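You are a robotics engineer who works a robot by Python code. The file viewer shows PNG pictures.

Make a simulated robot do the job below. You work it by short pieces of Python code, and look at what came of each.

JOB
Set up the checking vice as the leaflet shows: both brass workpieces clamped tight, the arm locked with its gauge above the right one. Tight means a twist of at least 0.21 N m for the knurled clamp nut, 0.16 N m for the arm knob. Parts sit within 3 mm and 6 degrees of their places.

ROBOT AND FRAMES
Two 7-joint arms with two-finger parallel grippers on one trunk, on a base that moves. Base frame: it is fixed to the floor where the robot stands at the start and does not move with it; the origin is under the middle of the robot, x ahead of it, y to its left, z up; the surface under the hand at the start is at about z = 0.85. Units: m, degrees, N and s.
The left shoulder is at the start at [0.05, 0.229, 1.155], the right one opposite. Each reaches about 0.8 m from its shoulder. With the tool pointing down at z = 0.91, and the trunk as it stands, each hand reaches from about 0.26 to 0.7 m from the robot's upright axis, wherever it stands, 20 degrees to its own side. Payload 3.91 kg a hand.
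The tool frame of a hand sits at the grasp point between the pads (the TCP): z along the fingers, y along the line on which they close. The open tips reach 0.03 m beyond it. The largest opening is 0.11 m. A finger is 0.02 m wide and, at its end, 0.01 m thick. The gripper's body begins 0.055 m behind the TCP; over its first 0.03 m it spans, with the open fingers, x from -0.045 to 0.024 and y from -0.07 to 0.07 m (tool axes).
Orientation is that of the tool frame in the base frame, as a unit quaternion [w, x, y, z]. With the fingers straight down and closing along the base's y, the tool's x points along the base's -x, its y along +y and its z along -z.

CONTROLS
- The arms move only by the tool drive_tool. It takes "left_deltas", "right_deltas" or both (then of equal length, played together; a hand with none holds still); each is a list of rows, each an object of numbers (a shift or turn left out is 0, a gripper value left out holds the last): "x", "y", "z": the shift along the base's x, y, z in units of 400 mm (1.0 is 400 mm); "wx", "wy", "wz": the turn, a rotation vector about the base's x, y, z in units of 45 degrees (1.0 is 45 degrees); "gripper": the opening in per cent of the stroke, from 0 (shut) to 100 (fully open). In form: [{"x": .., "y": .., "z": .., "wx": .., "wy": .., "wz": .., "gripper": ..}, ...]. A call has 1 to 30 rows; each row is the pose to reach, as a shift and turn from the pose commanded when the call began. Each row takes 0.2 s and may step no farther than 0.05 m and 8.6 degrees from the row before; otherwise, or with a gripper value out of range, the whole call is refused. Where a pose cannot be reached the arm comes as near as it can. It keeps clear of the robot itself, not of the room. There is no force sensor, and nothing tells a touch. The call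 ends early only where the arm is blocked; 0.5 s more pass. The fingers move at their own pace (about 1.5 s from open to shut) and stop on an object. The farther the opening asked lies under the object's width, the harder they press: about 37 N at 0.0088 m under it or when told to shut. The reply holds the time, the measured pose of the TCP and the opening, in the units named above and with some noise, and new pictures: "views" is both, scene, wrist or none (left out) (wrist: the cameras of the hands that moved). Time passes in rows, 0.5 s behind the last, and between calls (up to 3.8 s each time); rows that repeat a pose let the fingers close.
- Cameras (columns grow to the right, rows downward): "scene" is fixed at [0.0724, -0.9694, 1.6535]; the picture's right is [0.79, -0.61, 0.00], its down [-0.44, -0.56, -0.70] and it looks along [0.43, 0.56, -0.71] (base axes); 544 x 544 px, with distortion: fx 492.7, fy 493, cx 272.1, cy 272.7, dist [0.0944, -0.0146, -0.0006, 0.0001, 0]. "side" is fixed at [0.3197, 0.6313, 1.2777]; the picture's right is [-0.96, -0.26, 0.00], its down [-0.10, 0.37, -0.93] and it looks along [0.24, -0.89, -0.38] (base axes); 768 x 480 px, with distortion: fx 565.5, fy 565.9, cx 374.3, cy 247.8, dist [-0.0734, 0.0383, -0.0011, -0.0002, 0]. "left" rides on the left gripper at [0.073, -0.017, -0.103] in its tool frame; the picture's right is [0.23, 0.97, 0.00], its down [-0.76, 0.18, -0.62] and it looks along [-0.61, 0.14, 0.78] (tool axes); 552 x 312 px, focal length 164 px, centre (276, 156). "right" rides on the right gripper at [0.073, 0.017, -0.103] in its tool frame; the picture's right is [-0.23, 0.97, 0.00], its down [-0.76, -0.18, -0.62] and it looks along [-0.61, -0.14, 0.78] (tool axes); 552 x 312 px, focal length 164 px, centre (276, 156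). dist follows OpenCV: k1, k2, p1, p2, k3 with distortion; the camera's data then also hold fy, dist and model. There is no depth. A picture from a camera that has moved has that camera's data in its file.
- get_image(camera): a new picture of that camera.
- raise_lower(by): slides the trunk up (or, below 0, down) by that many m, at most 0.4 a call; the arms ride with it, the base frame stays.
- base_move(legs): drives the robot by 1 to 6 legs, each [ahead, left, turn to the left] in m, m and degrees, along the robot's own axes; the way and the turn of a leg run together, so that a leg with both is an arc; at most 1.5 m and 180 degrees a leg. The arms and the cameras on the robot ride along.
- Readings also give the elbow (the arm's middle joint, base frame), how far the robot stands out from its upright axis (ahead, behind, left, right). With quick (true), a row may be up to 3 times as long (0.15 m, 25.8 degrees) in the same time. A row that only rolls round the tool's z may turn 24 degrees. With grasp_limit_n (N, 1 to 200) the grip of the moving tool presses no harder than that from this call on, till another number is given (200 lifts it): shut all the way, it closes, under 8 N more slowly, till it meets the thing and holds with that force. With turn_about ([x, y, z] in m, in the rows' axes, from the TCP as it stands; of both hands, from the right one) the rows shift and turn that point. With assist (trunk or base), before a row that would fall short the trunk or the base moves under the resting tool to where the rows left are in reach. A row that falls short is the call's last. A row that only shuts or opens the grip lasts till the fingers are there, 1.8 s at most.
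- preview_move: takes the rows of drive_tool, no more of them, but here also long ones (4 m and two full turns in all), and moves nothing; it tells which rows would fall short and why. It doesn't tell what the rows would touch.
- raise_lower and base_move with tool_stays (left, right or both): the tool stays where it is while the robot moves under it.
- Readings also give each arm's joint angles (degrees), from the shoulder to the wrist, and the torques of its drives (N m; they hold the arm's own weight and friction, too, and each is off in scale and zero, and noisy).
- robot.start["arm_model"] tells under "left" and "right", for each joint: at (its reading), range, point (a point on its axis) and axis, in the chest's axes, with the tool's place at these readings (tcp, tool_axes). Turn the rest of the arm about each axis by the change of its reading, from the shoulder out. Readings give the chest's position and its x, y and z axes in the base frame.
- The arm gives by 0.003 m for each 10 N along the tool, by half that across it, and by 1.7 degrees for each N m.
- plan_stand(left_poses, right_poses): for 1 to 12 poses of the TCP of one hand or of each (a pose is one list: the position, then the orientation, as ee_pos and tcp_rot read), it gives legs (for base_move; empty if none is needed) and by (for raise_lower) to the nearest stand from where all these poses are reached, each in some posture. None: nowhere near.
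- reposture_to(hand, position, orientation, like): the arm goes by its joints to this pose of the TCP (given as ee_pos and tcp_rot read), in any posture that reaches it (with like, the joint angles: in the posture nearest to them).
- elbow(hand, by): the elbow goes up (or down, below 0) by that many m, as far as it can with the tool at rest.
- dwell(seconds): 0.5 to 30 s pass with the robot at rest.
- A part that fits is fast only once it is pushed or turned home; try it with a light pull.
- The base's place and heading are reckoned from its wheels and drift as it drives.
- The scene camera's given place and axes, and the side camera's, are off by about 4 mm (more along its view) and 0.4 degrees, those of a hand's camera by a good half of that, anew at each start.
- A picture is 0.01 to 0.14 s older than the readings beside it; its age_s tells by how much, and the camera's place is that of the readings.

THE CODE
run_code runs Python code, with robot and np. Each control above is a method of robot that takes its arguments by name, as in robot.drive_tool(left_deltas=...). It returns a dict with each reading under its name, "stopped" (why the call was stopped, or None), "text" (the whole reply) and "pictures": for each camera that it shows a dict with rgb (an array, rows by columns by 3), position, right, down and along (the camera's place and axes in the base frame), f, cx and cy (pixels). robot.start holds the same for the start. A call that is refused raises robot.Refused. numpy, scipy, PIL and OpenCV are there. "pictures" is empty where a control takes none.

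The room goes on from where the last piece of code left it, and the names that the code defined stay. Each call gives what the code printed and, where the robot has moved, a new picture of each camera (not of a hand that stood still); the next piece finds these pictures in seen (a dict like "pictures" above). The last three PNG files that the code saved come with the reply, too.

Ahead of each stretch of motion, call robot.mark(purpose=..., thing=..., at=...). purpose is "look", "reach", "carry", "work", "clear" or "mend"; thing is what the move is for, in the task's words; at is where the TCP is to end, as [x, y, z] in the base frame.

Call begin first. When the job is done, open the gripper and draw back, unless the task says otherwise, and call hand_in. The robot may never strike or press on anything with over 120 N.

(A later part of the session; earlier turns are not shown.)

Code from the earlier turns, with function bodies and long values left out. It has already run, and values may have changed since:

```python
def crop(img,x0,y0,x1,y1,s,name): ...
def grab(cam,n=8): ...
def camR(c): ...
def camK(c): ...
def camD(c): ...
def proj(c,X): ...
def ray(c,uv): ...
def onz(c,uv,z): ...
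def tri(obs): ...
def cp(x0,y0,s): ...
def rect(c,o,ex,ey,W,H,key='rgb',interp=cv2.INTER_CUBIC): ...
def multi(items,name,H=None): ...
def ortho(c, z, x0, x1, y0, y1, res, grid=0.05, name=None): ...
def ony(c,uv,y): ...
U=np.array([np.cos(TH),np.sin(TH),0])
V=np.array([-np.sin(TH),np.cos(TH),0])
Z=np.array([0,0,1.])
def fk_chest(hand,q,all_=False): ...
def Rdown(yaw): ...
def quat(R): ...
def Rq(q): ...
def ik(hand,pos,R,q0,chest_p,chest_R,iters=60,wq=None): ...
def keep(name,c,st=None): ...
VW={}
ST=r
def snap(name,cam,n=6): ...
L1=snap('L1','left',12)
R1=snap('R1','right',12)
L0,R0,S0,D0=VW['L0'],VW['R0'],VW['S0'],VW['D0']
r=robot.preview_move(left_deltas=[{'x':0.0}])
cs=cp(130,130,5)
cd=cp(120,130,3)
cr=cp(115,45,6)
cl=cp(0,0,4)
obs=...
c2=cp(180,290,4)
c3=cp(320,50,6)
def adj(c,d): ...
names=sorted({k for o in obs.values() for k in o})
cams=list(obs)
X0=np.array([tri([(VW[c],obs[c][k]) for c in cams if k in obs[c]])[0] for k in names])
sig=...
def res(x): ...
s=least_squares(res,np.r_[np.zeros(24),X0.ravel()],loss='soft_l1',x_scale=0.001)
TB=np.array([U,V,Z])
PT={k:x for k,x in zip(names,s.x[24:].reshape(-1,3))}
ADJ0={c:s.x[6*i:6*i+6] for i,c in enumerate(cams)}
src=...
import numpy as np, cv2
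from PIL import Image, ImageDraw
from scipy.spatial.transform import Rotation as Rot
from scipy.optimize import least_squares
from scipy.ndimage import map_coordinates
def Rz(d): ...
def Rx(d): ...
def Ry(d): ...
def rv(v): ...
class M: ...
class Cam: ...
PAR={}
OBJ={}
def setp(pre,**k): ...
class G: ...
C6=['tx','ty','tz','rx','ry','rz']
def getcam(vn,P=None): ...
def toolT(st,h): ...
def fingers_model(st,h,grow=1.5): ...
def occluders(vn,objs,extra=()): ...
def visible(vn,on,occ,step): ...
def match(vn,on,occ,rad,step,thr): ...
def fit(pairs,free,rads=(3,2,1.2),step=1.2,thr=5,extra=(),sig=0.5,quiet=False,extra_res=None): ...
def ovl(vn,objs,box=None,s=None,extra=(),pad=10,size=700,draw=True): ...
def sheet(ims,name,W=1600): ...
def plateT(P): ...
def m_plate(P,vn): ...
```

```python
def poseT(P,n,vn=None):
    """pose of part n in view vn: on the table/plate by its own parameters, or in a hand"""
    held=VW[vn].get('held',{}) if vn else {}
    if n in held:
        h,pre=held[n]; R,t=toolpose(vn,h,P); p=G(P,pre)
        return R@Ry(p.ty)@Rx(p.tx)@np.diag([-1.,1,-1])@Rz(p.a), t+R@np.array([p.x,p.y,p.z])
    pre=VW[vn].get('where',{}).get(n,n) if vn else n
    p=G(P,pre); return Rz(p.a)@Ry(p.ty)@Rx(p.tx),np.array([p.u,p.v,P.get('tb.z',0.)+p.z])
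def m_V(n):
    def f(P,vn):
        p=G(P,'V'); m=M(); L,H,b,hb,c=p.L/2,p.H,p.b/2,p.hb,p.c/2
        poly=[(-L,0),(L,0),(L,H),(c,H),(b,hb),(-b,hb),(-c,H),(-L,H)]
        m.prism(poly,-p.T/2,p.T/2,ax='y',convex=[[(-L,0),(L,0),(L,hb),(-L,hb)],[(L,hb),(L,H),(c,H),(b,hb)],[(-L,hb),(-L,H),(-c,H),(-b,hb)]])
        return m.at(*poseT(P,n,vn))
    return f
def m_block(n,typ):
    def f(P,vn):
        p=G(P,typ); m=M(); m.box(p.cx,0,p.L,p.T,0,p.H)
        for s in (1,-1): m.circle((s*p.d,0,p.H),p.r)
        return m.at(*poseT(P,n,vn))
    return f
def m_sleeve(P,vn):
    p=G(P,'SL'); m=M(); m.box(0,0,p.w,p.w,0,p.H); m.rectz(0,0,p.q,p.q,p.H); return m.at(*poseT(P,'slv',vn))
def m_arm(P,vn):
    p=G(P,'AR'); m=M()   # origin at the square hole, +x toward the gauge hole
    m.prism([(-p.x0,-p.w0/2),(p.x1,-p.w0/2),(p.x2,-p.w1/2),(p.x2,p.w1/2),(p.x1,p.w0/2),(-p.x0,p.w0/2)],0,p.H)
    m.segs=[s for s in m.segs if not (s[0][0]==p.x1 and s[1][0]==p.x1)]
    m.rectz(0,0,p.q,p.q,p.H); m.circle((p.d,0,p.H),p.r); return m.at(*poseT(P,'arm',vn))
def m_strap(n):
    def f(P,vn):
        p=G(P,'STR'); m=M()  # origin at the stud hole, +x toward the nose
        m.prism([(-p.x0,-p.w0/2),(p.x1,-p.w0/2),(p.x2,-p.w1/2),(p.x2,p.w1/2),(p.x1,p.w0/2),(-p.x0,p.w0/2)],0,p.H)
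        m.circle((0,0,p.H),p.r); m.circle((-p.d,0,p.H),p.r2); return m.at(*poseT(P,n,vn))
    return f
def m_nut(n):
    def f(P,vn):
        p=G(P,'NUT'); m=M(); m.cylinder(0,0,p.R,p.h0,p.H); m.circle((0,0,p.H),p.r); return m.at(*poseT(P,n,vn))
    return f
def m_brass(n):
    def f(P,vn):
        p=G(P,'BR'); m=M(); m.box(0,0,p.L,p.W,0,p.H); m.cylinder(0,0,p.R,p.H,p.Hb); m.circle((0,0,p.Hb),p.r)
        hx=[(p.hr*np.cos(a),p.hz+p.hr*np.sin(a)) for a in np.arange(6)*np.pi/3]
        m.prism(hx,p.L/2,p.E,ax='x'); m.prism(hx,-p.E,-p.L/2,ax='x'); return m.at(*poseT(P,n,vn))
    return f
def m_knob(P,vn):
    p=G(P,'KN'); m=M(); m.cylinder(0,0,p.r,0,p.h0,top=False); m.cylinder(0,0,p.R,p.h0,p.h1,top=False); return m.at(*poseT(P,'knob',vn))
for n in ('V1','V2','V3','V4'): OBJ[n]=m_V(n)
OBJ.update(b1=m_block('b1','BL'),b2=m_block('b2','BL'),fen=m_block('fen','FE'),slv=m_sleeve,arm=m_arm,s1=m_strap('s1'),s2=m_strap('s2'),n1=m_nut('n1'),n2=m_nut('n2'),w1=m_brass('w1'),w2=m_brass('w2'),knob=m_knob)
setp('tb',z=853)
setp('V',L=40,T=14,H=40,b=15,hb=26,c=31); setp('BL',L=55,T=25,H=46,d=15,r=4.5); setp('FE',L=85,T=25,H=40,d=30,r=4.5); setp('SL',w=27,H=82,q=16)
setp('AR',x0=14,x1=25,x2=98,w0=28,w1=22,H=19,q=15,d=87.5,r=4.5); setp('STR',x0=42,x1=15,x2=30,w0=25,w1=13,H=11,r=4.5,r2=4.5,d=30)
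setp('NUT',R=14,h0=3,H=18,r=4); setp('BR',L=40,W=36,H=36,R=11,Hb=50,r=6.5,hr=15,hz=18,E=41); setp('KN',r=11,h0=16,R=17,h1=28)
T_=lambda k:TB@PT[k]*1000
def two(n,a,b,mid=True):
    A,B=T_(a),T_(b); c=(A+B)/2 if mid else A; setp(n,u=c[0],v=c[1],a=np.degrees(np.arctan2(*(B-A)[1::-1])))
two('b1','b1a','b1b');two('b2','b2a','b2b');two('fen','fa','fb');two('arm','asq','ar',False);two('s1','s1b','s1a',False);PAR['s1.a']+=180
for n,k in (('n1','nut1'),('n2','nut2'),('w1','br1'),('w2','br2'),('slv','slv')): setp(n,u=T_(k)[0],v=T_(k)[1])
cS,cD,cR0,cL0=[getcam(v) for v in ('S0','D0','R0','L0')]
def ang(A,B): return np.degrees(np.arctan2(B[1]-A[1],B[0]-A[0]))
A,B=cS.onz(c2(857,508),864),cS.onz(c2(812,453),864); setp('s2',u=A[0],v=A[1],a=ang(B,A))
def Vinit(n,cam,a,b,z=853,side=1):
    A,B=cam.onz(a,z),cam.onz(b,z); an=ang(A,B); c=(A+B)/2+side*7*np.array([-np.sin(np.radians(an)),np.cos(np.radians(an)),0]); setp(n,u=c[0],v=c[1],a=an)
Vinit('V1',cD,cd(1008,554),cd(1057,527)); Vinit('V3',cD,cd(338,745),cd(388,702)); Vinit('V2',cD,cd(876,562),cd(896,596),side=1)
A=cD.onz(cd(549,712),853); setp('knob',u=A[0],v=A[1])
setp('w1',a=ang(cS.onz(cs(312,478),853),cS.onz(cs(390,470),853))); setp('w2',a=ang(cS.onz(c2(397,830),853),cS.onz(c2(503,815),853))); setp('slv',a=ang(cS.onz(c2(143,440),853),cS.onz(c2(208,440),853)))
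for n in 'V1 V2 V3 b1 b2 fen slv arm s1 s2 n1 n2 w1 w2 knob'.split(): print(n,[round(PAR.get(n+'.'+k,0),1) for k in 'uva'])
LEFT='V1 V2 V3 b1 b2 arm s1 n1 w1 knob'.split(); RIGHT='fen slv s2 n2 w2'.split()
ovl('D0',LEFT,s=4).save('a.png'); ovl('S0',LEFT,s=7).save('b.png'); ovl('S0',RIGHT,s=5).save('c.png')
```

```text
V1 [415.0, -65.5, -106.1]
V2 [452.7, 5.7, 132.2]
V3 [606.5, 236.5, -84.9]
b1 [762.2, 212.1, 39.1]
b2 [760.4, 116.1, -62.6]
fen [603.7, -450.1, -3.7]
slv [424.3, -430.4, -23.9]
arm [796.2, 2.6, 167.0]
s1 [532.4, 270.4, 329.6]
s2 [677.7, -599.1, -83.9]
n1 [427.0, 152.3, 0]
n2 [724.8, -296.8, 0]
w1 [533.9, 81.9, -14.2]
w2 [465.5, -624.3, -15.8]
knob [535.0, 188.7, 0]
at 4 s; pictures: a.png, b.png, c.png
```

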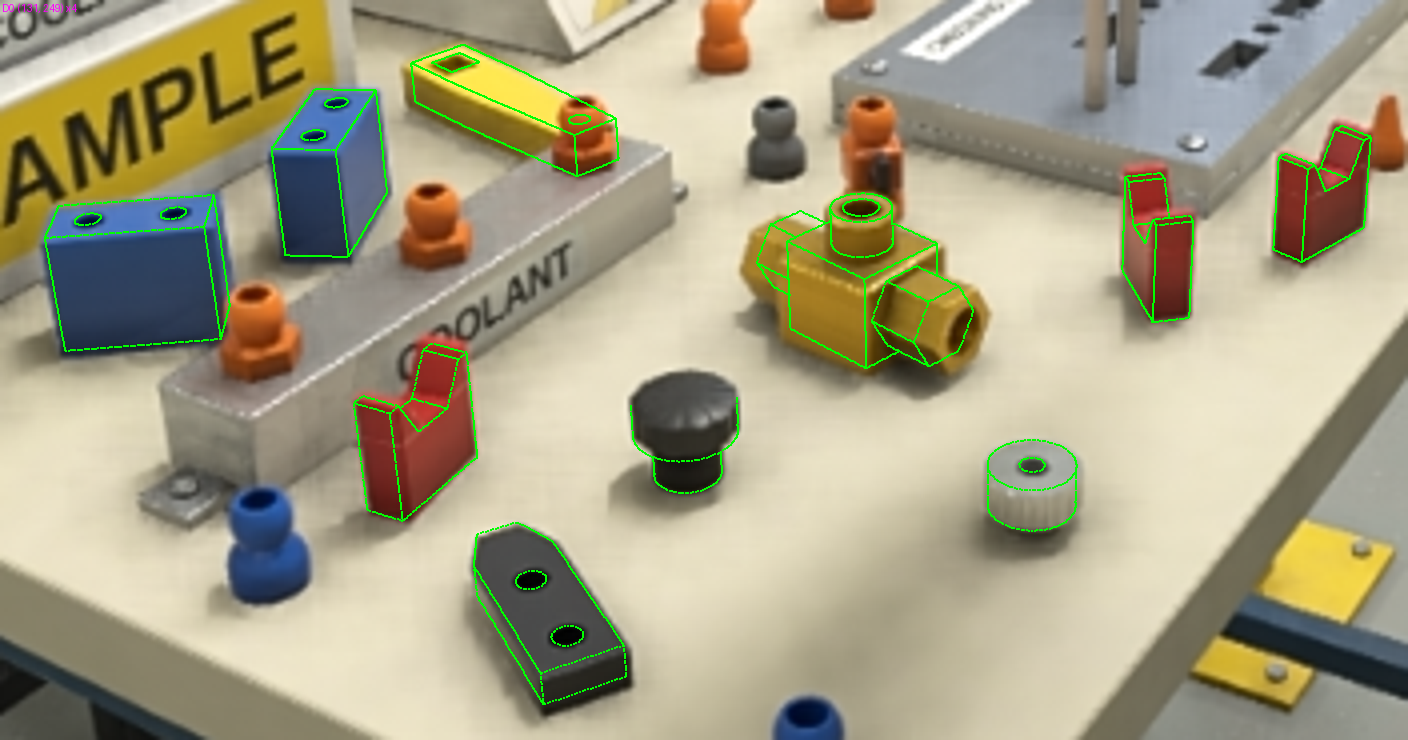

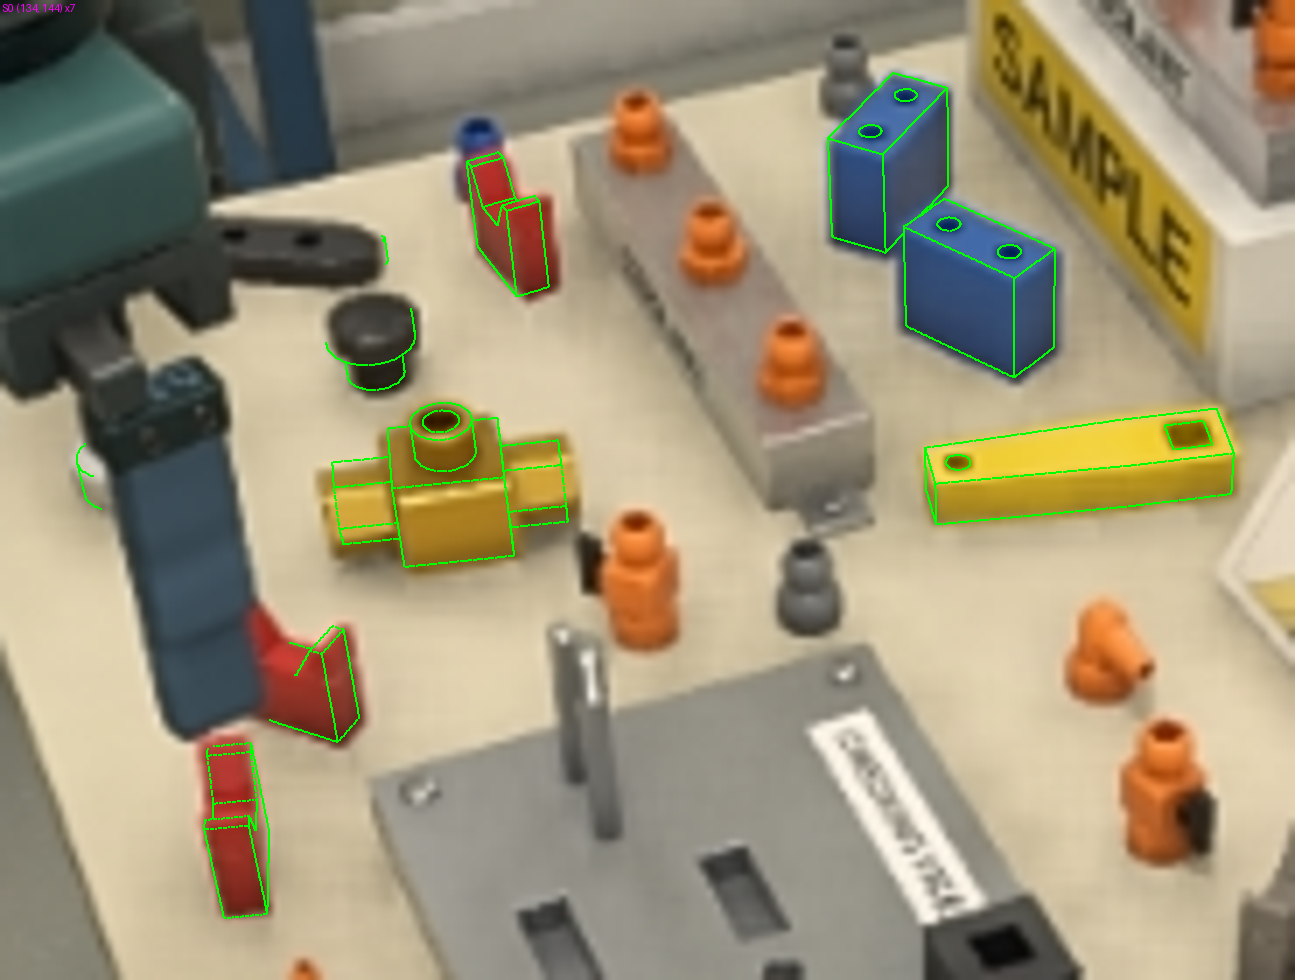

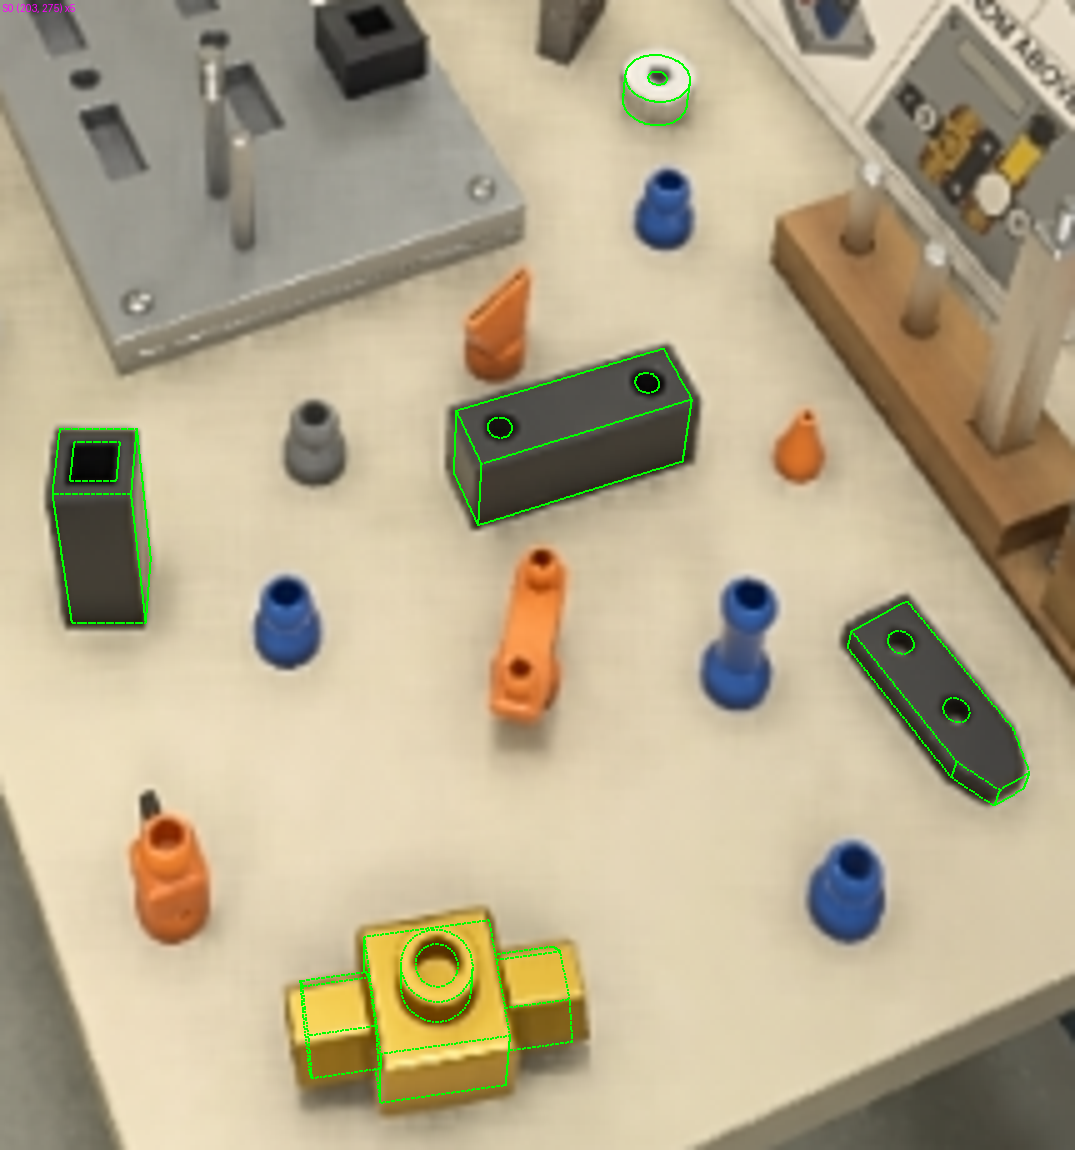

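```python
import time
def m_table(P,vn):
    p=G(P,'tb'); m=M(); m.rectz(p.ly*0+p.lx/2,0,p.lx,p.ly,0); m.segs=[m.segs[0],m.segs[2],m.segs[3]]
    return m.at(Rz(p.a),[p.u,p.v,p.z])
OBJ['table']=m_table; setp('tb',u=366,v=-174.5,lx=650,ly=1018,a=0,z=852)
setp('BR',L=42,W=40,H=40,E=45,hz=20,hr=15); setp('V',H=42); setp('FE',L=90,T=27); setp('BL',L=56,T=26)
VW['D0']['mask']=[(266,270,292,296),(338,270,360,304)]
VW['S0']['mask']=[(140,170,170,190)]
pairs={'S0':['plate']+[x for x in LEFT if x not in('n1',)]+RIGHT,
       'D0':['plate']+LEFT+['slv'],
       'L0':['plate','V1','V2','V3','b1','b2','arm','s1','n1','w1','n2','fen'],
       'R0':['plate','V1','V2','V3','s1','n1','w1','fen','slv','w2','n2'],
       'L1':['plate','V2','V3','b1','b2','arm','s1','n1','w1','fen','s2','n2'],
       'R1':['plate','b1','b2','arm','fen','slv','s2','w2','n2']}
def fr(pre,keys,s,mean=None): return {pre+'.'+k:(s if mean is None else (s,mean)) for k in (keys.split() if isinstance(keys,str) else keys)}
def frcam(pre,st,sr): return {**fr(pre,'tx ty tz',st,0.),**fr(pre,'rx ry rz',sr,0.)}
FC={**frcam('scene',8,.6),**frcam('side',8,.6),**frcam('left',2.5,.35),**frcam('right',2.5,.35),**frcam('L0',3,.2),**frcam('R0',3,.2),**frcam('L1',1,.1),**frcam('R1',1,.1)}
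FP={**fr('pl','u v z a',5),'tb.z':5}
for n in LEFT+RIGHT: FP.update(fr(n,'u v' if n in('n1','n2','knob') else 'u v a',4))
FD={**fr('pl','cx lx ly hx hr px py pw pl sy sr qy qr kx ky kw kh kq',1.5),**fr('V','L T H b hb c',1.5),**fr('BL','L T H d r cx',1.5),**fr('FE','L T H d r',1.5),**fr('SL','w H q',1.5),
    **fr('AR','x0 x2 w0 w1 H q d r',1.5),**fr('STR','x0 x1 x2 w0 w1 H r r2 d',1.5),**fr('NUT','R H r h0',1.5),**fr('BR','L W H R Hb r hr hz E',1.5),**fr('KN','r R h0',1.5)}
t=time.time()
fit(pairs,{**FC,**FP},rads=(3,2),step=2,quiet=True)
fit(pairs,{**FC,**FP,**FD},rads=(2,1.5,1.2),step=1.5); print(time.time()-t)
```

```text
S0/plate n1398 e0.15 S0/V1 n152 e0.31 S0/V2 n79 e0.19 S0/V3 n157 e0.26 S0/b1 n237 e0.11 S0/b2 n240 e0.10 S0/arm n324 e0.16 S0/w1 n449 e0.44 S0/knob n68 e0.18 S0/fen n331 e0.14 S0/slv n285 e0.17 S0/s2 n207 e0.13 S0/n2 n124 e0.26 S0/w2 n464 e0.49 D0/plate n1357 e0.23 D0/V1 n176 e0.28 D0/V2 n181 e0.32 D0/V3 n179 e0.23 D0/b1 n267 e0.18 D0/b2 n280 e0.13 D0/arm n217 e0.14 D0/s1 n212 e0.18 D0/n1 n124 e0.19 D0/w1 n392 e0.41 D0/knob n82 e0.10 D0/slv n245 e0.28 L0/plate n1316 e0.17 L0/V1 n185 e0.16 L0/V2 n154 e0.24 L0/V3 n165 e0.38 L0/b1 n126 e0.20 L0/b2 n202 e0.22 L0/arm n262 e0.18 L0/s1 n193 e0.30 L0/n1 n110 e0.27 L0/w1 n435 e0.43 L0/n2 n109 e0.29 L0/fen n212 e0.19 R0/plate n1102 e0.27 R0/V1 n168 e0.17 R0/V2 n182 e0.21 R0/s1 n212 e0.18 R0/n1 n122 e0.37 R0/w1 n217 e0.35 R0/fen n289 e0.18 R0/slv n274 e0.18 R0/w2 n441 e0.37 R0/n2 n45 e0.26 L1/plate n1170 e0.39 L1/V2 n167 e0.19 L1/V3 n153 e0.43 L1/b1 n242 e0.19 L1/b2 n148 e0.26 L1/arm n297 e0.14 L1/s1 n206 e0.25 L1/n1 n115 e0.23 L1/w1 n396 e0.39 L1/fen n320 e0.15 L1/s2 n215 e0.25 L1/n2 n117 e0.25 R1/plate n1456 e0.18 R1/b1 n208 e0.10 R1/b2 n274 e0.12 R1/arm n311 e0.12 R1/fen n271 e0.20 R1/slv n207 e0.11 R1/s2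 n193 e0.17 R1/w2 n430 e0.32
scene: tx=-2.27(1.94) ty=0.92(1.58) tz=2.78(2.05) rx=-0.84(0.04) ry=0.18(0.09) rz=-0.07(0.09) 
side: tx=10.61(2.08) ty=-5.60(1.76) tz=6.74(1.92) rx=0.07(0.03) ry=-0.07(0.11) rz=-0.18(0.05) 
left: tx=-0.24(1.24) ty=-1.07(1.47) tz=2.51(1.53) rx=0.16(0.11) ry=0.04(0.12) rz=0.07(0.12) 
right: tx=0.70(1.37) ty=-0.90(1.53) tz=-3.07(1.59) rx=0.17(0.10) ry=-0.07(0.11) rz=-0.15(0.12) 
L0: tx=-0.05(1.17) ty=1.36(1.25) tz=-0.74(1.07) rx=0.04(0.11) ry=-0.04(0.10) rz=0.02(0.09) 
R0: tx=0.52(1.13) ty=-0.21(1.24) tz=0.33(1.03) rx=0.03(0.12) ry=-0.02(0.09) rz=0.09(0.09) 
L1: tx=-0.03(0.90) ty=-0.32(0.91) tz=0.48(0.91) rx=0.00(0.09) ry=0.01(0.09) rz=0.00(0.09) 
R1: tx=0.06(0.91) ty=-0.12(0.92) tz=-0.53(0.91) rx=0.01(0.09) ry=-0.00(0.09) rz=-0.03(0.09) 
pl: u=524.57(0.89) v=-200.37(0.89) z=879.22(1.78) a=-0.20(0.12) 
tb: z=856.50(1.80) 
V1: u=415.04(0.93) v=-65.10(0.94) a=-102.45(0.37) 
V2: u=454.03(0.95) v=2.30(0.95) a=131.10(0.35) 
V3: u=607.26(1.19) v=231.87(1.15) a=-78.68(0.40) 
b1: u=760.51(1.24) v=209.23(1.22) a=41.54(0.31) 
b2: u=758.07(1.13) v=114.81(1.13) a=-61.59(0.26) 
arm: u=795.22(1.12) v=3.65(1.09) a=167.32(0.22) 
s1: u=531.73(1.24) v=267.54(1.19) a=329.36(0.24) 
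n1: u=426.14(1.09) v=150.81(1.08) 
w1: u=532.91(1.00) v=81.36(0.99) a=-7.68(0.22) 
knob: u=536.00(1.13) v=184.01(1.11) 
fen: u=603.57(1.09) v=-446.98(1.05) a=-3.91(0.19) 
slv: u=423.56(1.07) v=-428.50(1.05) a=-24.34(0.42) 
s2: u=675.55(1.31) v=-595.98(1.27) a=-85.14(0.32) 
n2: u=724.73(1.04) v=-294.25(1.03) 
w2: u=466.11(1.31) v=-621.36(1.25) a=-14.12(0.19) 
pl: cx=24.49(0.09) lx=178.95(0.36) ly=278.60(0.54) hx=29.85(0.20) hr=5.77(0.14) px=30.79(0.09) py=38.85(0.14) pw=16.87(0.14) pl=42.42(0.26) sy=82.39(0.20) sr=4.64(0.06) qy=112.31(0.26) qr=4.51(0.07) kx=87.40(0.21) ky=-38.91(0.15) kw=36.65(0.18) kh=24.04(0.16) kq=15.88(0.36) 
V: L=40.93(0.23) T=15.49(0.12) H=42.92(0.19) b=17.35(0.42) hb=28.46(0.26) c=33.15(0.38) 
BL: L=58.86(0.21) T=27.23(0.16) H=46.75(0.15) d=14.86(0.21) r=4.89(0.15) cx=-0.10(0.23) 
FE: L=90.46(0.28) T=29.01(0.18) H=38.98(0.20) d=29.81(0.21) r=5.80(0.14) 
SL: w=29.19(0.13) H=80.54(0.30) q=16.99(0.28) 
AR: x0=15.57(0.49) x2=98.99(0.51) w0=32.22(0.31) w1=22.51(0.54) H=19.09(0.15) q=15.65(0.55) d=87.48(0.62) r=4.59(0.37) 
STR: x0=44.43(0.28) x1=14.76(0.68) x2=28.63(0.34) w0=27.32(0.15) w1=13.38(0.71) H=12.78(0.15) r=4.92(0.17) r2=4.89(0.16) d=29.64(0.33) 
NUT: R=15.46(0.10) H=19.03(0.18) r=4.55(0.17) h0=6.30(0.27) 
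BR: L=42.20(0.20) W=42.67(0.20) H=35.12(0.18) R=11.32(0.12) Hb=49.07(0.25) r=7.43(0.18) hr=15.76(0.09) hz=17.32(0.15) E=45.79(0.14) 
KN: r=11.51(0.18) R=17.28(0.21) h0=18.01(0.39) 
32.020923376083374
at 4 s; pictures: none, as the robot has not moved
```

```python
MNT={'left':dict(t=np.array([73,-17,-103.]),R=None),'right':dict(t=np.array([73,17,-103.]),R=None)}
def upd_mount():
    for h in ('left','right'):
        ts=[];Rs=[]
        for c in VW.values():
            if c['cam']==h and not c.get('dup'):
                getcam(c['name']); R,t=toolT(c['st'],h); ts.append(R.T@(c['_o']-t)); Rs.append(c['_R']@R)
        MNT[h]['tm']=np.mean(ts,0); MNT[h]['sd']=np.std(ts,0); MNT[h]['n']=len(ts); MNT[h]['Rm']=Rot.from_matrix(Rs).mean().as_matrix()
upd_mount()
for h in MNT: MNT[h]['t']=MNT[h]['tm'].copy(); MNT[h]['R']=MNT[h]['Rm'].copy(); print(h,MNT[h]['t'],MNT[h]['R'])
def toolpose(vn,h,P=None):
    P=PAR if P is None else P
    if VW[vn]['cam']!=h: vn=VW[vn]['pair'][h]
    c=VW[vn]; getcam(vn) if '_o' not in c else None
    d=np.array([P.get(vn+'.'+k,0.) for k in C6]); o=c['_o']+c['_R'].T@d[:3]; Rc=rv(np.radians(d[3:]))@c['_R']
    R=Rc.T@MNT[h]['R']; return R,o-R@MNT[h]['t']
def m_fing(P,vn):
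    h=VW[vn]['cam']; p=G(P,'FG'); q=G(P,'FG'+h); m=M(); w=VW[vn]['st'][h+'_grip_width']*500+p.dw
    for sg in (1,-1):
        X=lambda s:q.x+s*p.w/2; y0=q.y+sg*w; y1=q.y+sg*(w+p.t); z=q.z+30
        m.seg((X(1),y0,z-p.c),(X(1),y0,z-25)); m.seg((X(-1),y0,z-p.c),(X(-1),y0,z-25)); m.seg((X(1),y0,z),(X(-1),y0,z)); m.seg((X(1),y0,z),(X(1),y1,z)); m.seg((X(1),y1,z-p.c),(X(1),y1+sg*p.sl*22,z-22))
    return m.at(*toolpose(vn,h,P))
OBJ['fing']=m_fing; setp('FG',w=20,t=10,c=2,sl=0.0)
def fingview(vn):
    VW[vn]['nofing']=True; cam=getcam(vn); h=VW[vn]['cam']; R,t=toolpose(vn,h); w=VW[vn]['st'][h+'_grip_width']*500; o=[]
    for sg in (-1,1):
        u,v=cam.proj(t+R@np.array([0,sg*(w+5),12])); o.append(ovl(vn,['fing'],box=(int(u-38),int(v-38),int(u+38),int(v+38)),s=10))
    VW[vn]['nofing']=False; return o
sheet(fingview('L0')+fingview('R1'),'a.png')
```

```text
left [  75.747   -16.8963 -104.658 ] [[ 0.229   0.9734  0.0021]
 [-0.7611  0.1804 -0.6231]
 [-0.6069  0.1411  0.7822]]
right [  72.7252   16.9238 -104.2524] [[-0.2264  0.974   0.0005]
 [-0.7605 -0.1765 -0.6249]
 [-0.6086 -0.1419  0.7807]]
at 4 s; pictures: a.png
```

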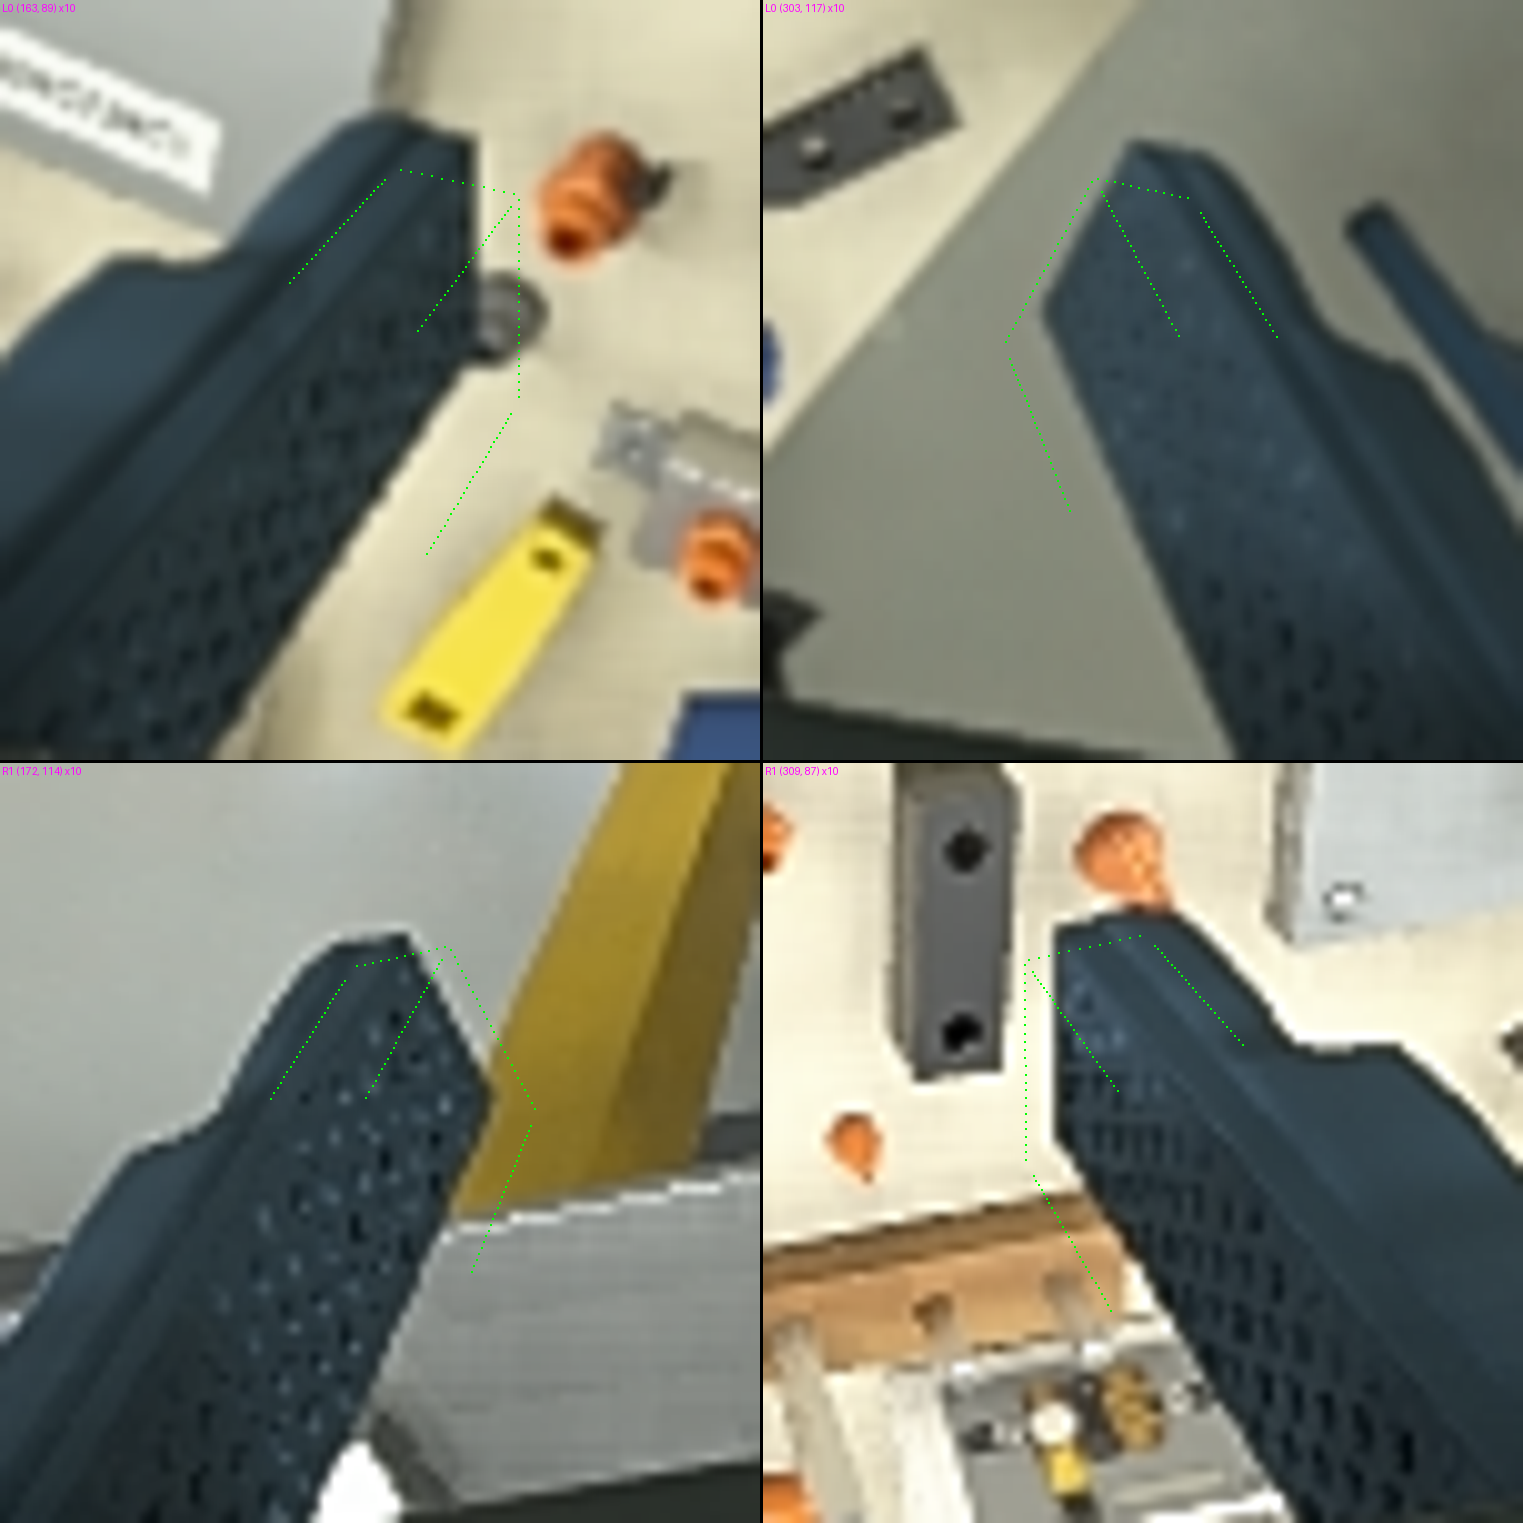

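```python
def Rof(s): return Rz(s[3])@Ry(s[4])@Rx(s[5])@np.diag([-1.,1,-1])
def sof(R,t,g=0,near=0):
    a=Rot.from_matrix(R@np.diag([-1.,1,-1])).as_euler('ZYX',degrees=True); a[0]+=360*round((near-a[0])/360); return np.r_[t,a,g]
CMD={}
for h in ('left','right'):
    R,t=toolT(ST,h); CMD[h]=np.r_[t,-0.07,0,0,110.]
def wp(prev,w):
    s=prev.copy()
    for i,k in enumerate(('u','v','z','a','ty','tx','g')):
        if k in w: s[i]=w[k]
        if 'd'+k in w: s[i]+=w['d'+k]
    if 'p' in w: s[:3]=w['p']
    return s
def traj(s0,wps,acc=16.):
    """wps: dicts with u,v,z,a,ty,tx,g (or du..), r: corner radius, s: speed (mm a row) on the way to it"""
    S=[np.array(s0,float)]
    for w in wps: S.append(wp(S[-1],w))
    def eff(a,b):
        ang=np.degrees(np.linalg.norm(rv(np.zeros(3))@Rot.from_matrix(Rof(b)@Rof(a).T).as_rotvec())) if np.abs(b[3:6]-a[3:6]).max()<90 else np.linalg.norm(b[3:6]-a[3:6])
        return max(np.linalg.norm(b[:3]-a[:3]),ang*5.7,abs(b[6]-a[6])*0.5)
    Ls=[eff(S[i],S[i+1]) for i in range(len(wps))]; D=[S[0]];VM=[0]
    cur=S[0]
    for i,w in enumerate(wps):
        sp=w.get('s',45); r=w.get('r',0) if i<len(wps)-1 else 0
        if r>0:
            f0=min(r/max(Ls[i],1e-6),0.5 if i>0 else 0.9); f1=min(r/max(Ls[i+1],1e-6),0.5 if i<len(wps)-2 else 0.9); A=S[i+1]+(S[i]-S[i+1])*f0; B=S[i+1]+(S[i+2]-S[i+1])*f1
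        else: A=B=S[i+1]
        n=max(2,int(eff(cur,A)/1.0)+1) if eff(cur,A)<40 else 60
        for t in np.linspace(0,1,n+1)[1:]: D.append(cur+(A-cur)*t); VM.append(sp)
        if r>0:
            for t in np.linspace(0,1,21)[1:]: D.append((1-t)**2*A+2*t*(1-t)*S[i+1]+t*t*B); VM.append(min(max(sp,wps[i+1].get('s',45)),12+0.7*r))
        elif i<len(wps)-1: VM[-1]=min(VM[-1],w.get('vc',6))
        cur=B
    D=np.array(D); ds=np.array([eff(D[i],D[i+1]) for i in range(len(D)-1)])+1e-9; v=np.array(VM,float); v[0]=v[-1]=2
    for i in range(1,len(v)): v[i]=min(v[i],np.sqrt(v[i-1]**2+2*acc*ds[i-1]))
    for i in range(len(v)-2,-1,-1): v[i]=min(v[i],np.sqrt(v[i+1]**2+2*acc*ds[i]))
    T=np.r_[0,np.cumsum(2*ds/(v[1:]+v[:-1]))]; n=max(1,int(np.ceil(T[-1]-0.05)))
    tt=np.arange(1,n+1)*T[-1]/n
    return np.stack([np.interp(tt,T,D[:,k]) for k in range(7)],1)
def torows(s0,Q):
    R0=Rof(s0); out=[]
    for s in Q:
        d=TB.T@(s[:3]-s0[:3])/400; w=np.degrees(TB.T@Rot.from_matrix(Rof(s)@R0.T).as_rotvec())/45
        out.append(dict(x=float(d[0]),y=float(d[1]),z=float(d[2]),wx=float(w[0]),wy=float(w[1]),wz=float(w[2]),gripper=float(np.clip(s[6]/1.1,0,100))))
    return out
HIST=[]
def report(r,hs):
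    for h in hs:
        R,t=toolT(r,h); m=sof(R,t,r[h+'_grip_width']*1000,CMD[h][3])
        print(h,'cmd',np.round(CMD[h],1),'err',np.round(m-CMD[h],1)[:6],'grip %.1f'%m[6],'q',r[h+'_joint angles'],'tq',r[h+'_joint torques'])
    print('t',r['clock'],'chest',np.round(TB@np.array(r['chest position'])*1000),'stopped',r['stopped'], {k:v for k,v in r.items() if k not in robot.start and k not in ('pictures',)} or '')
def play(Qs,quiet=False,**kw):
    global ST
    n=max(len(Q) for Q in Qs.values()); Qs={h:np.r_[Q,np.repeat(Q[-1:],n-len(Q),0)] for h,Q in Qs.items()}
    for i in range(0,n,30):
        r=robot.drive_tool(**{h+'_deltas':torows(CMD[h],Q[i:i+30]) for h,Q in Qs.items()},**kw)
        for h,Q in Qs.items(): CMD[h]=Q[i:i+30][-1].copy()
        ST=r; HIST.append((dict((h,CMD[h].copy()) for h in CMD),{k:v for k,v in r.items() if k!='pictures'}))
        if r['stopped']: print(r['text']); break
    if not quiet: report(r,list(Qs))
    return r
def go(left=None,right=None,hold=0,**kw):
    Qs={h:traj(CMD[h],w) for h,w in (('left',left),('right',right)) if w}
    if hold: Qs={h:np.r_[Q,np.repeat(Q[-1:],hold,0)] for h,Q in Qs.items()}
    return play(Qs,**kw)
def pre(h,wps,s0=None):
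    Q=traj(CMD[h] if s0 is None else s0,wps)
    if len(Q)>30: Q=Q[np.round(np.linspace(0,len(Q)-1,30)).astype(int)]
    r=robot.preview_move(**{h+'_deltas':torows(CMD[h],Q)}); print(len(Q),'rows:',r['text']); return Q
def mark(purpose,thing,p): robot.mark(purpose=purpose,thing=thing,at=[round(float(x),4) for x in TB.T@np.asarray(p[:3],float)/1000])
NV=[1]; HELD={}; WHERE={}
def look(*cams,n=6):
    NV[0]+=1; k=NV[0]; L={'left':'L','right':'R','scene':'S','side':'D'}; out=[]
    pair={h:L[h]+str(k) for h in ('left','right') if h in cams}
    for cam in cams:
        c=snap(L[cam]+str(k),cam,n); c['pair']=pair; c['held']=dict(HELD); c['where']=dict(WHERE); c['cmd']={h:CMD[h].copy() for h in CMD}; out.append(c['name'])
        if cam in pair:
            R,t=toolpose(c['name'],cam); print(c['name'],'cam-based tool - cmd',np.round(sof(R,t,0,CMD[cam][3])[:6]-CMD[cam][:6],2))
    return out
W_=[dict(u=415,v=-65,z=1040,a=-102.5,g=36,r=60),dict(z=965)]
Q=pre('left',W_); print(np.round(Q))
```

```text
17 rows: every row is in reach
[[ 584. -206. 1300.   -2.    0.    0.  109.]
 [ 576. -200. 1288.   -6.    0.    0.  106.]
 [ 565. -190. 1270.  -13.    0.    0.  100.]
 [ 552. -179. 1250.  -21.    0.    0.   95.]
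 [ 539. -168. 1230.  -29.    0.    0.   89.]
 [ 525. -157. 1210.  -37.    0.    0.   84.]
 [ 512. -146. 1190.  -44.    0.    0.   78.]
 [ 499. -135. 1170.  -52.    0.    0.   72.]
 [ 486. -125. 1150.  -60.    0.    0.   67.]
 [ 473. -114. 1130.  -68.    0.    0.   61.]
 [ 460. -103. 1109.  -76.    0.    0.   55.]
 [ 447.  -92. 1089.  -83.    0.    0.   50.]
 [ 434.  -81. 1069.  -91.    0.    0.   44.]
 [ 421.  -70. 1040.  -99.    0.    0.   39.]
 [ 416.  -65. 1000. -102.    0.    0.   36.]
 [ 415.  -65.  975. -102.    0.    0.   36.]
 [ 415.  -65.  965. -102.    0.    0.   36.]]
at 4 s; pictures: scene, side
```

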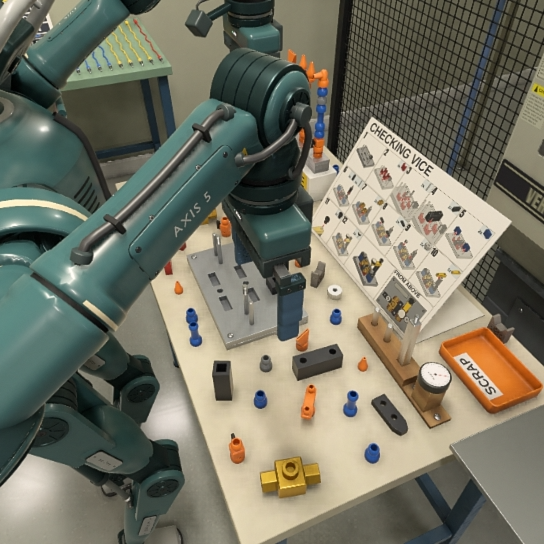

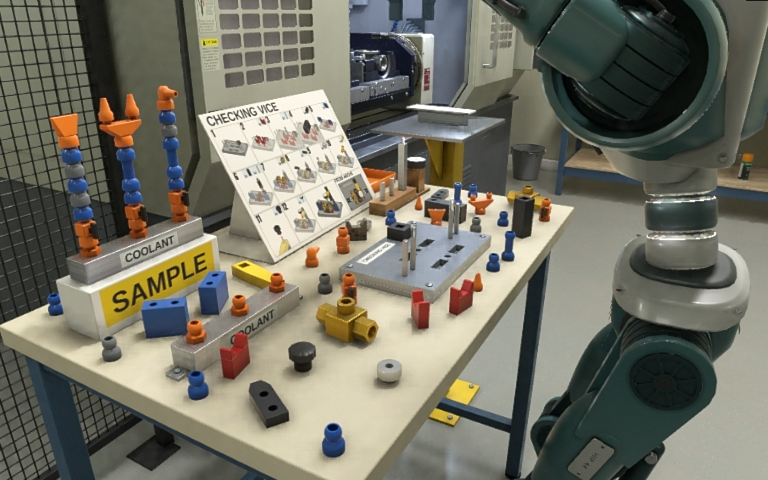

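```python
mark('reach','red V-block 1',[415,-65,903])
go(left=W_)
print(look('left','side','scene'))
sheet([ovl('L2',['plate','V1','V2'],box=(100,0,460,200),s=4)],'a.png')
sheet(fingview('L2'),'b.png')
```

```text
left cmd [ 415.   -65.   965.  -102.5    0.     0.    36. ] err [ 4.2 -4.1 53.3  2.  -0.1 -0.2] grip 35.6 q [87.7, 41.8, -94.9, 143.9, 84.0, -87.4, 1.9] tq [9.63, 0.36, 3.92, -0.23, 0.43, -0.06, 0.04]
t 7.8 chest [ 170. -193. 1236.] stopped None {'left hand out of reach, approached as far as the arm can': 'row 15 (row 15: joint 4 at its end (1 is at the shoulder); short by 0.021 m and 2.0 degrees)', "left joints allow a turn about the tool's z of": [170.0, -170.0]}
L2 cam-based tool - cmd [ 0.36 -7.7  53.6   1.94 -0.08 -0.16]
['L2', 'D2', 'S2']
at 8 s; pictures: scene, left, side, a.png, b.png
```

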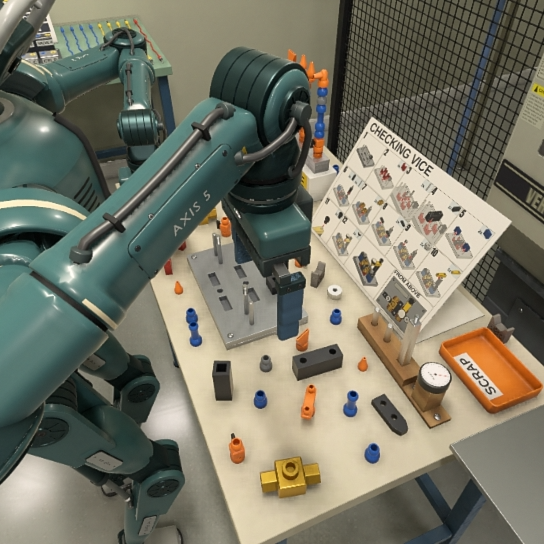

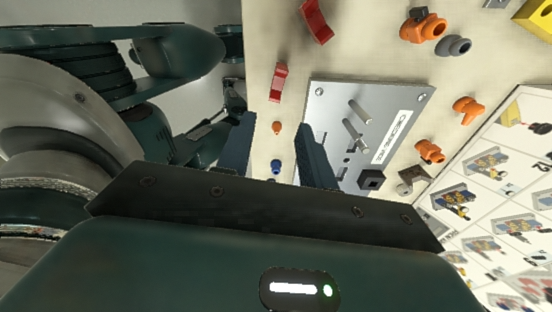

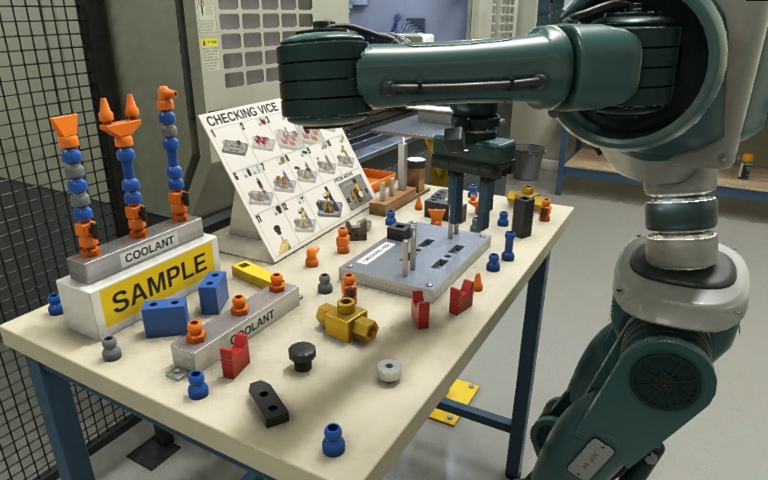

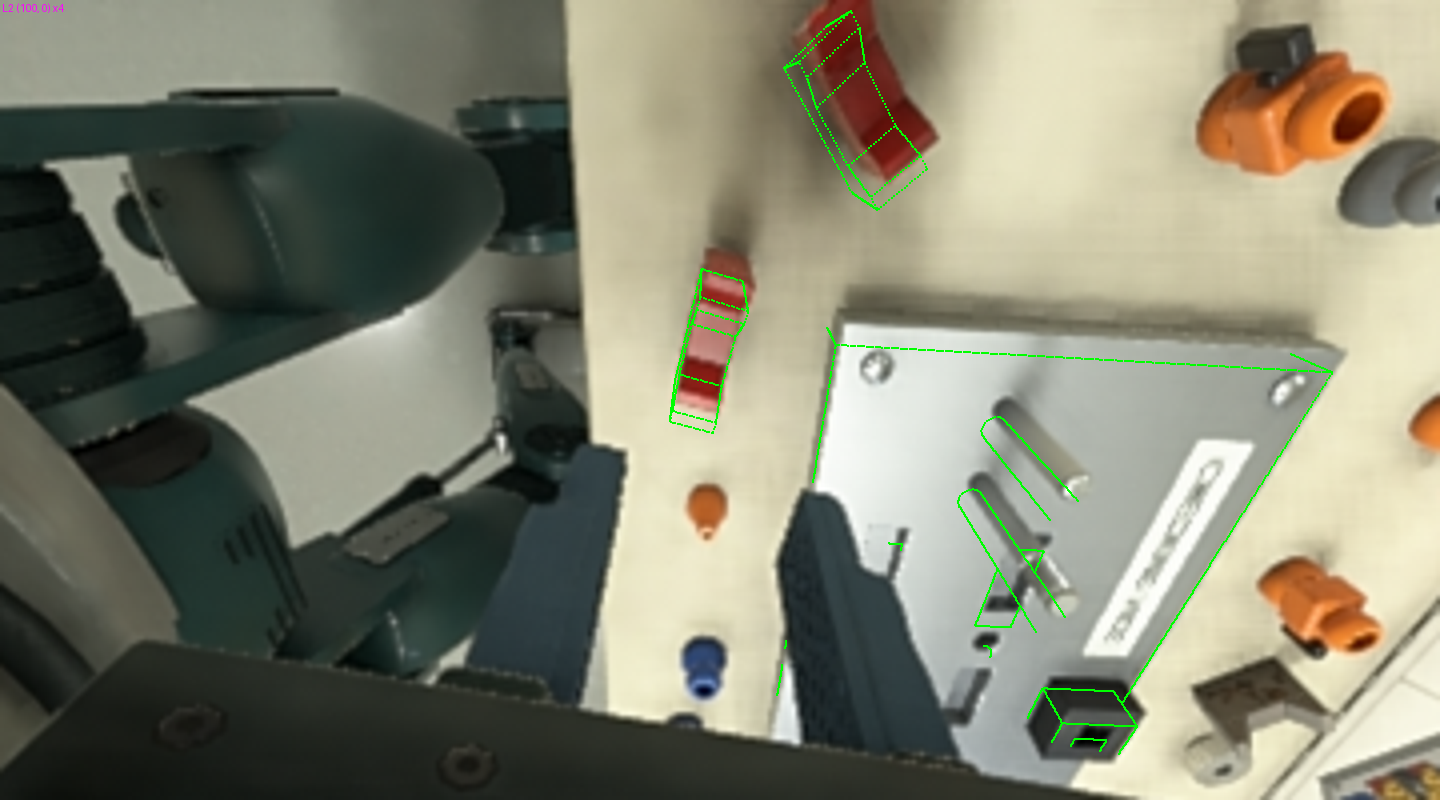

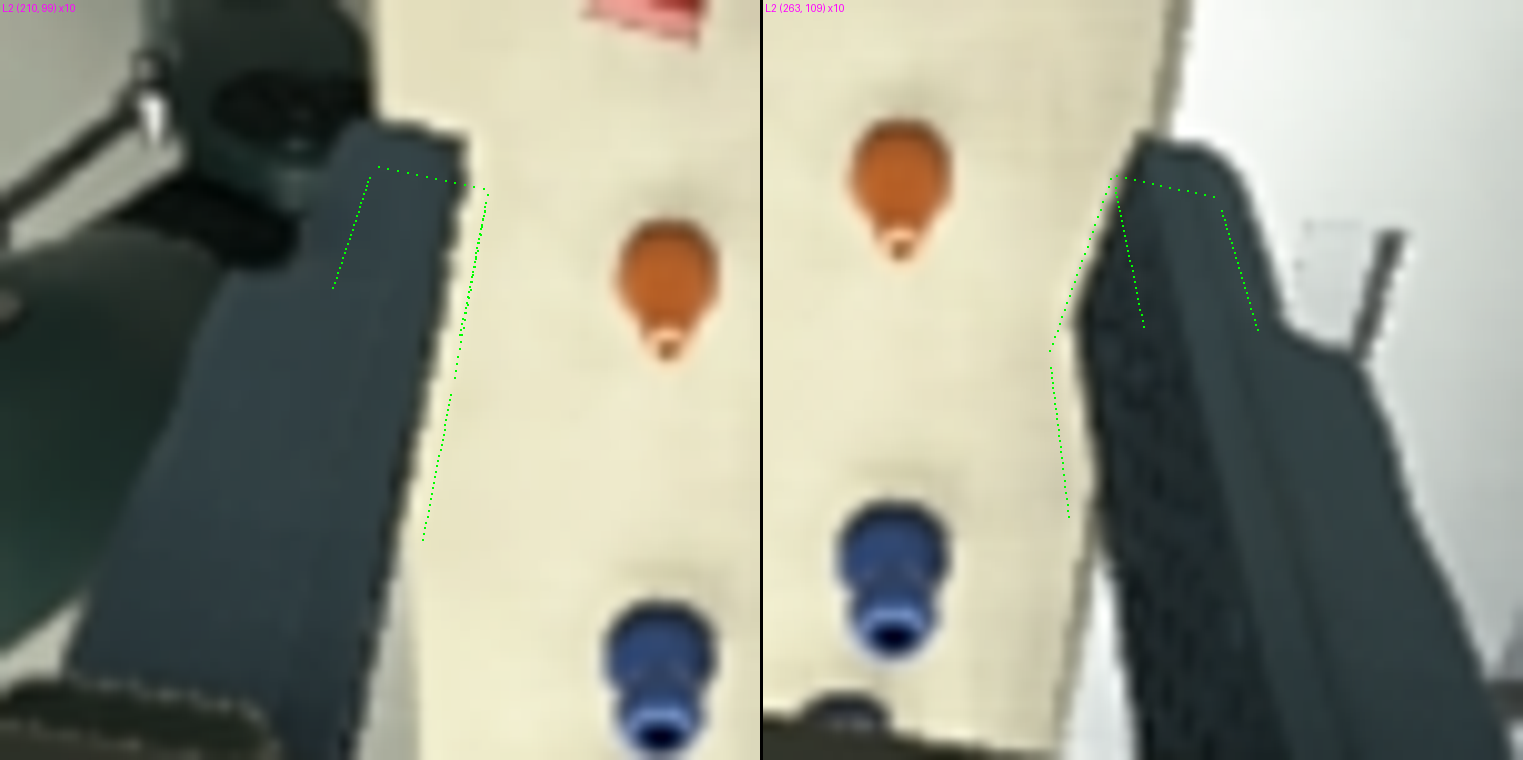

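```python
print(ST['text'])
c=seen['left']; print(c['position'],c['along'],c['age_s'],VW['L2']['position'],VW['L2']['along'],VW['L2']['age_s'])
c3_=robot.get_image(camera='left')['pictures']['left']; print(c3_['position'],c3_['along'],c3_['age_s'])
print(np.abs(c['rgb'].astype(float)-VW['L2']['f32']).mean())
for vn in ('L0','L1','L2'):
    c=VW[vn]; R,t=toolT(c['st'],'left'); print(vn,R.T@(c['_o']-t), Rot.from_matrix(c['_R']@R@MNT['left']['R'].T).as_rotvec(degrees=True))
print({k:round(v,2) for k,v in PAR.items() if k.startswith('left')})
```

```text
clock: 7.8
left_ee_pos: [0.3888, -0.1712, 1.0183]
left_tcp_rot: [-0.001, 0.843, 0.538, -0.002]
left_grip_width: 0.0356
left_joint angles: [87.7, 41.8, -94.9, 143.9, 84.0, -87.4, 1.9]
left_joint torques: [9.63, 0.36, 3.92, -0.23, 0.43, -0.06, 0.04]
left_elbow: [0.5063, 0.1068, 1.2209]
left hand out of reach, approached as far as the arm can: row 15 (row 15: joint 4 at its end (1 is at the shoulder); short by 0.021 m and 2.0 degrees)
right_ee_pos: [0.2919, -0.6767, 1.2872]
right_tcp_rot: [-0.001, 0.126, 0.992, 0.001]
right_grip_width: 0.1099
right_joint angles: [18.0, 115.2, 14.6, 112.5, 127.1, -108.7, 28.0]
right_joint torques: [3.8, 8.8, 4.74, -3.05, 0.04, -0.03, -0.04]
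right_elbow: [0.0139, -0.7276, 1.3699]
left joints allow a turn about the tool's z of: [170.0, -170.0]
trunk travel left (down, up): [-0.455, 0.048]
robot x, y, heading: [0.1147, -0.2293, -14.3]
stands out: [0.356, 0.295, 0.481, 0.579]
chest position: [0.1163, -0.2293, 1.2355]
chest axes: [[0.9683, -0.2498, 0.0001], [0.2498, 0.9683, 0.0002], [-0.0001, -0.0002, 1.0]]
[ 0.4012 -0.0979  1.1232] [-0.1305 -0.6098 -0.7817] 0.092 [ 0.4012 -0.0979  1.1232] [-0.1305 -0.6098 -0.7817] 0.092
[ 0.4012 -0.0979  1.1232] [-0.1305 -0.6098 -0.7817] 0.092
2.8222657139073317
L0 [  76.9  -16.4 -104.4] [-0.0026  0.0194 -0.0313]
L1 [  74.5941  -17.3926 -104.9159] [ 0.0026 -0.0194  0.0313]
L2 [  71.4634  -20.0276 -104.9883] [-0.0378 -0.0258 -0.0846]
{'left.tx': np.float64(-0.24), 'left.ty': np.float64(-1.07), 'left.tz': np.float64(2.51), 'left.rx': np.float64(0.16), 'left.ry': np.float64(0.04), 'left.rz': np.float64(0.07)}
at 8 s; pictures: none, as the robot has not moved
```

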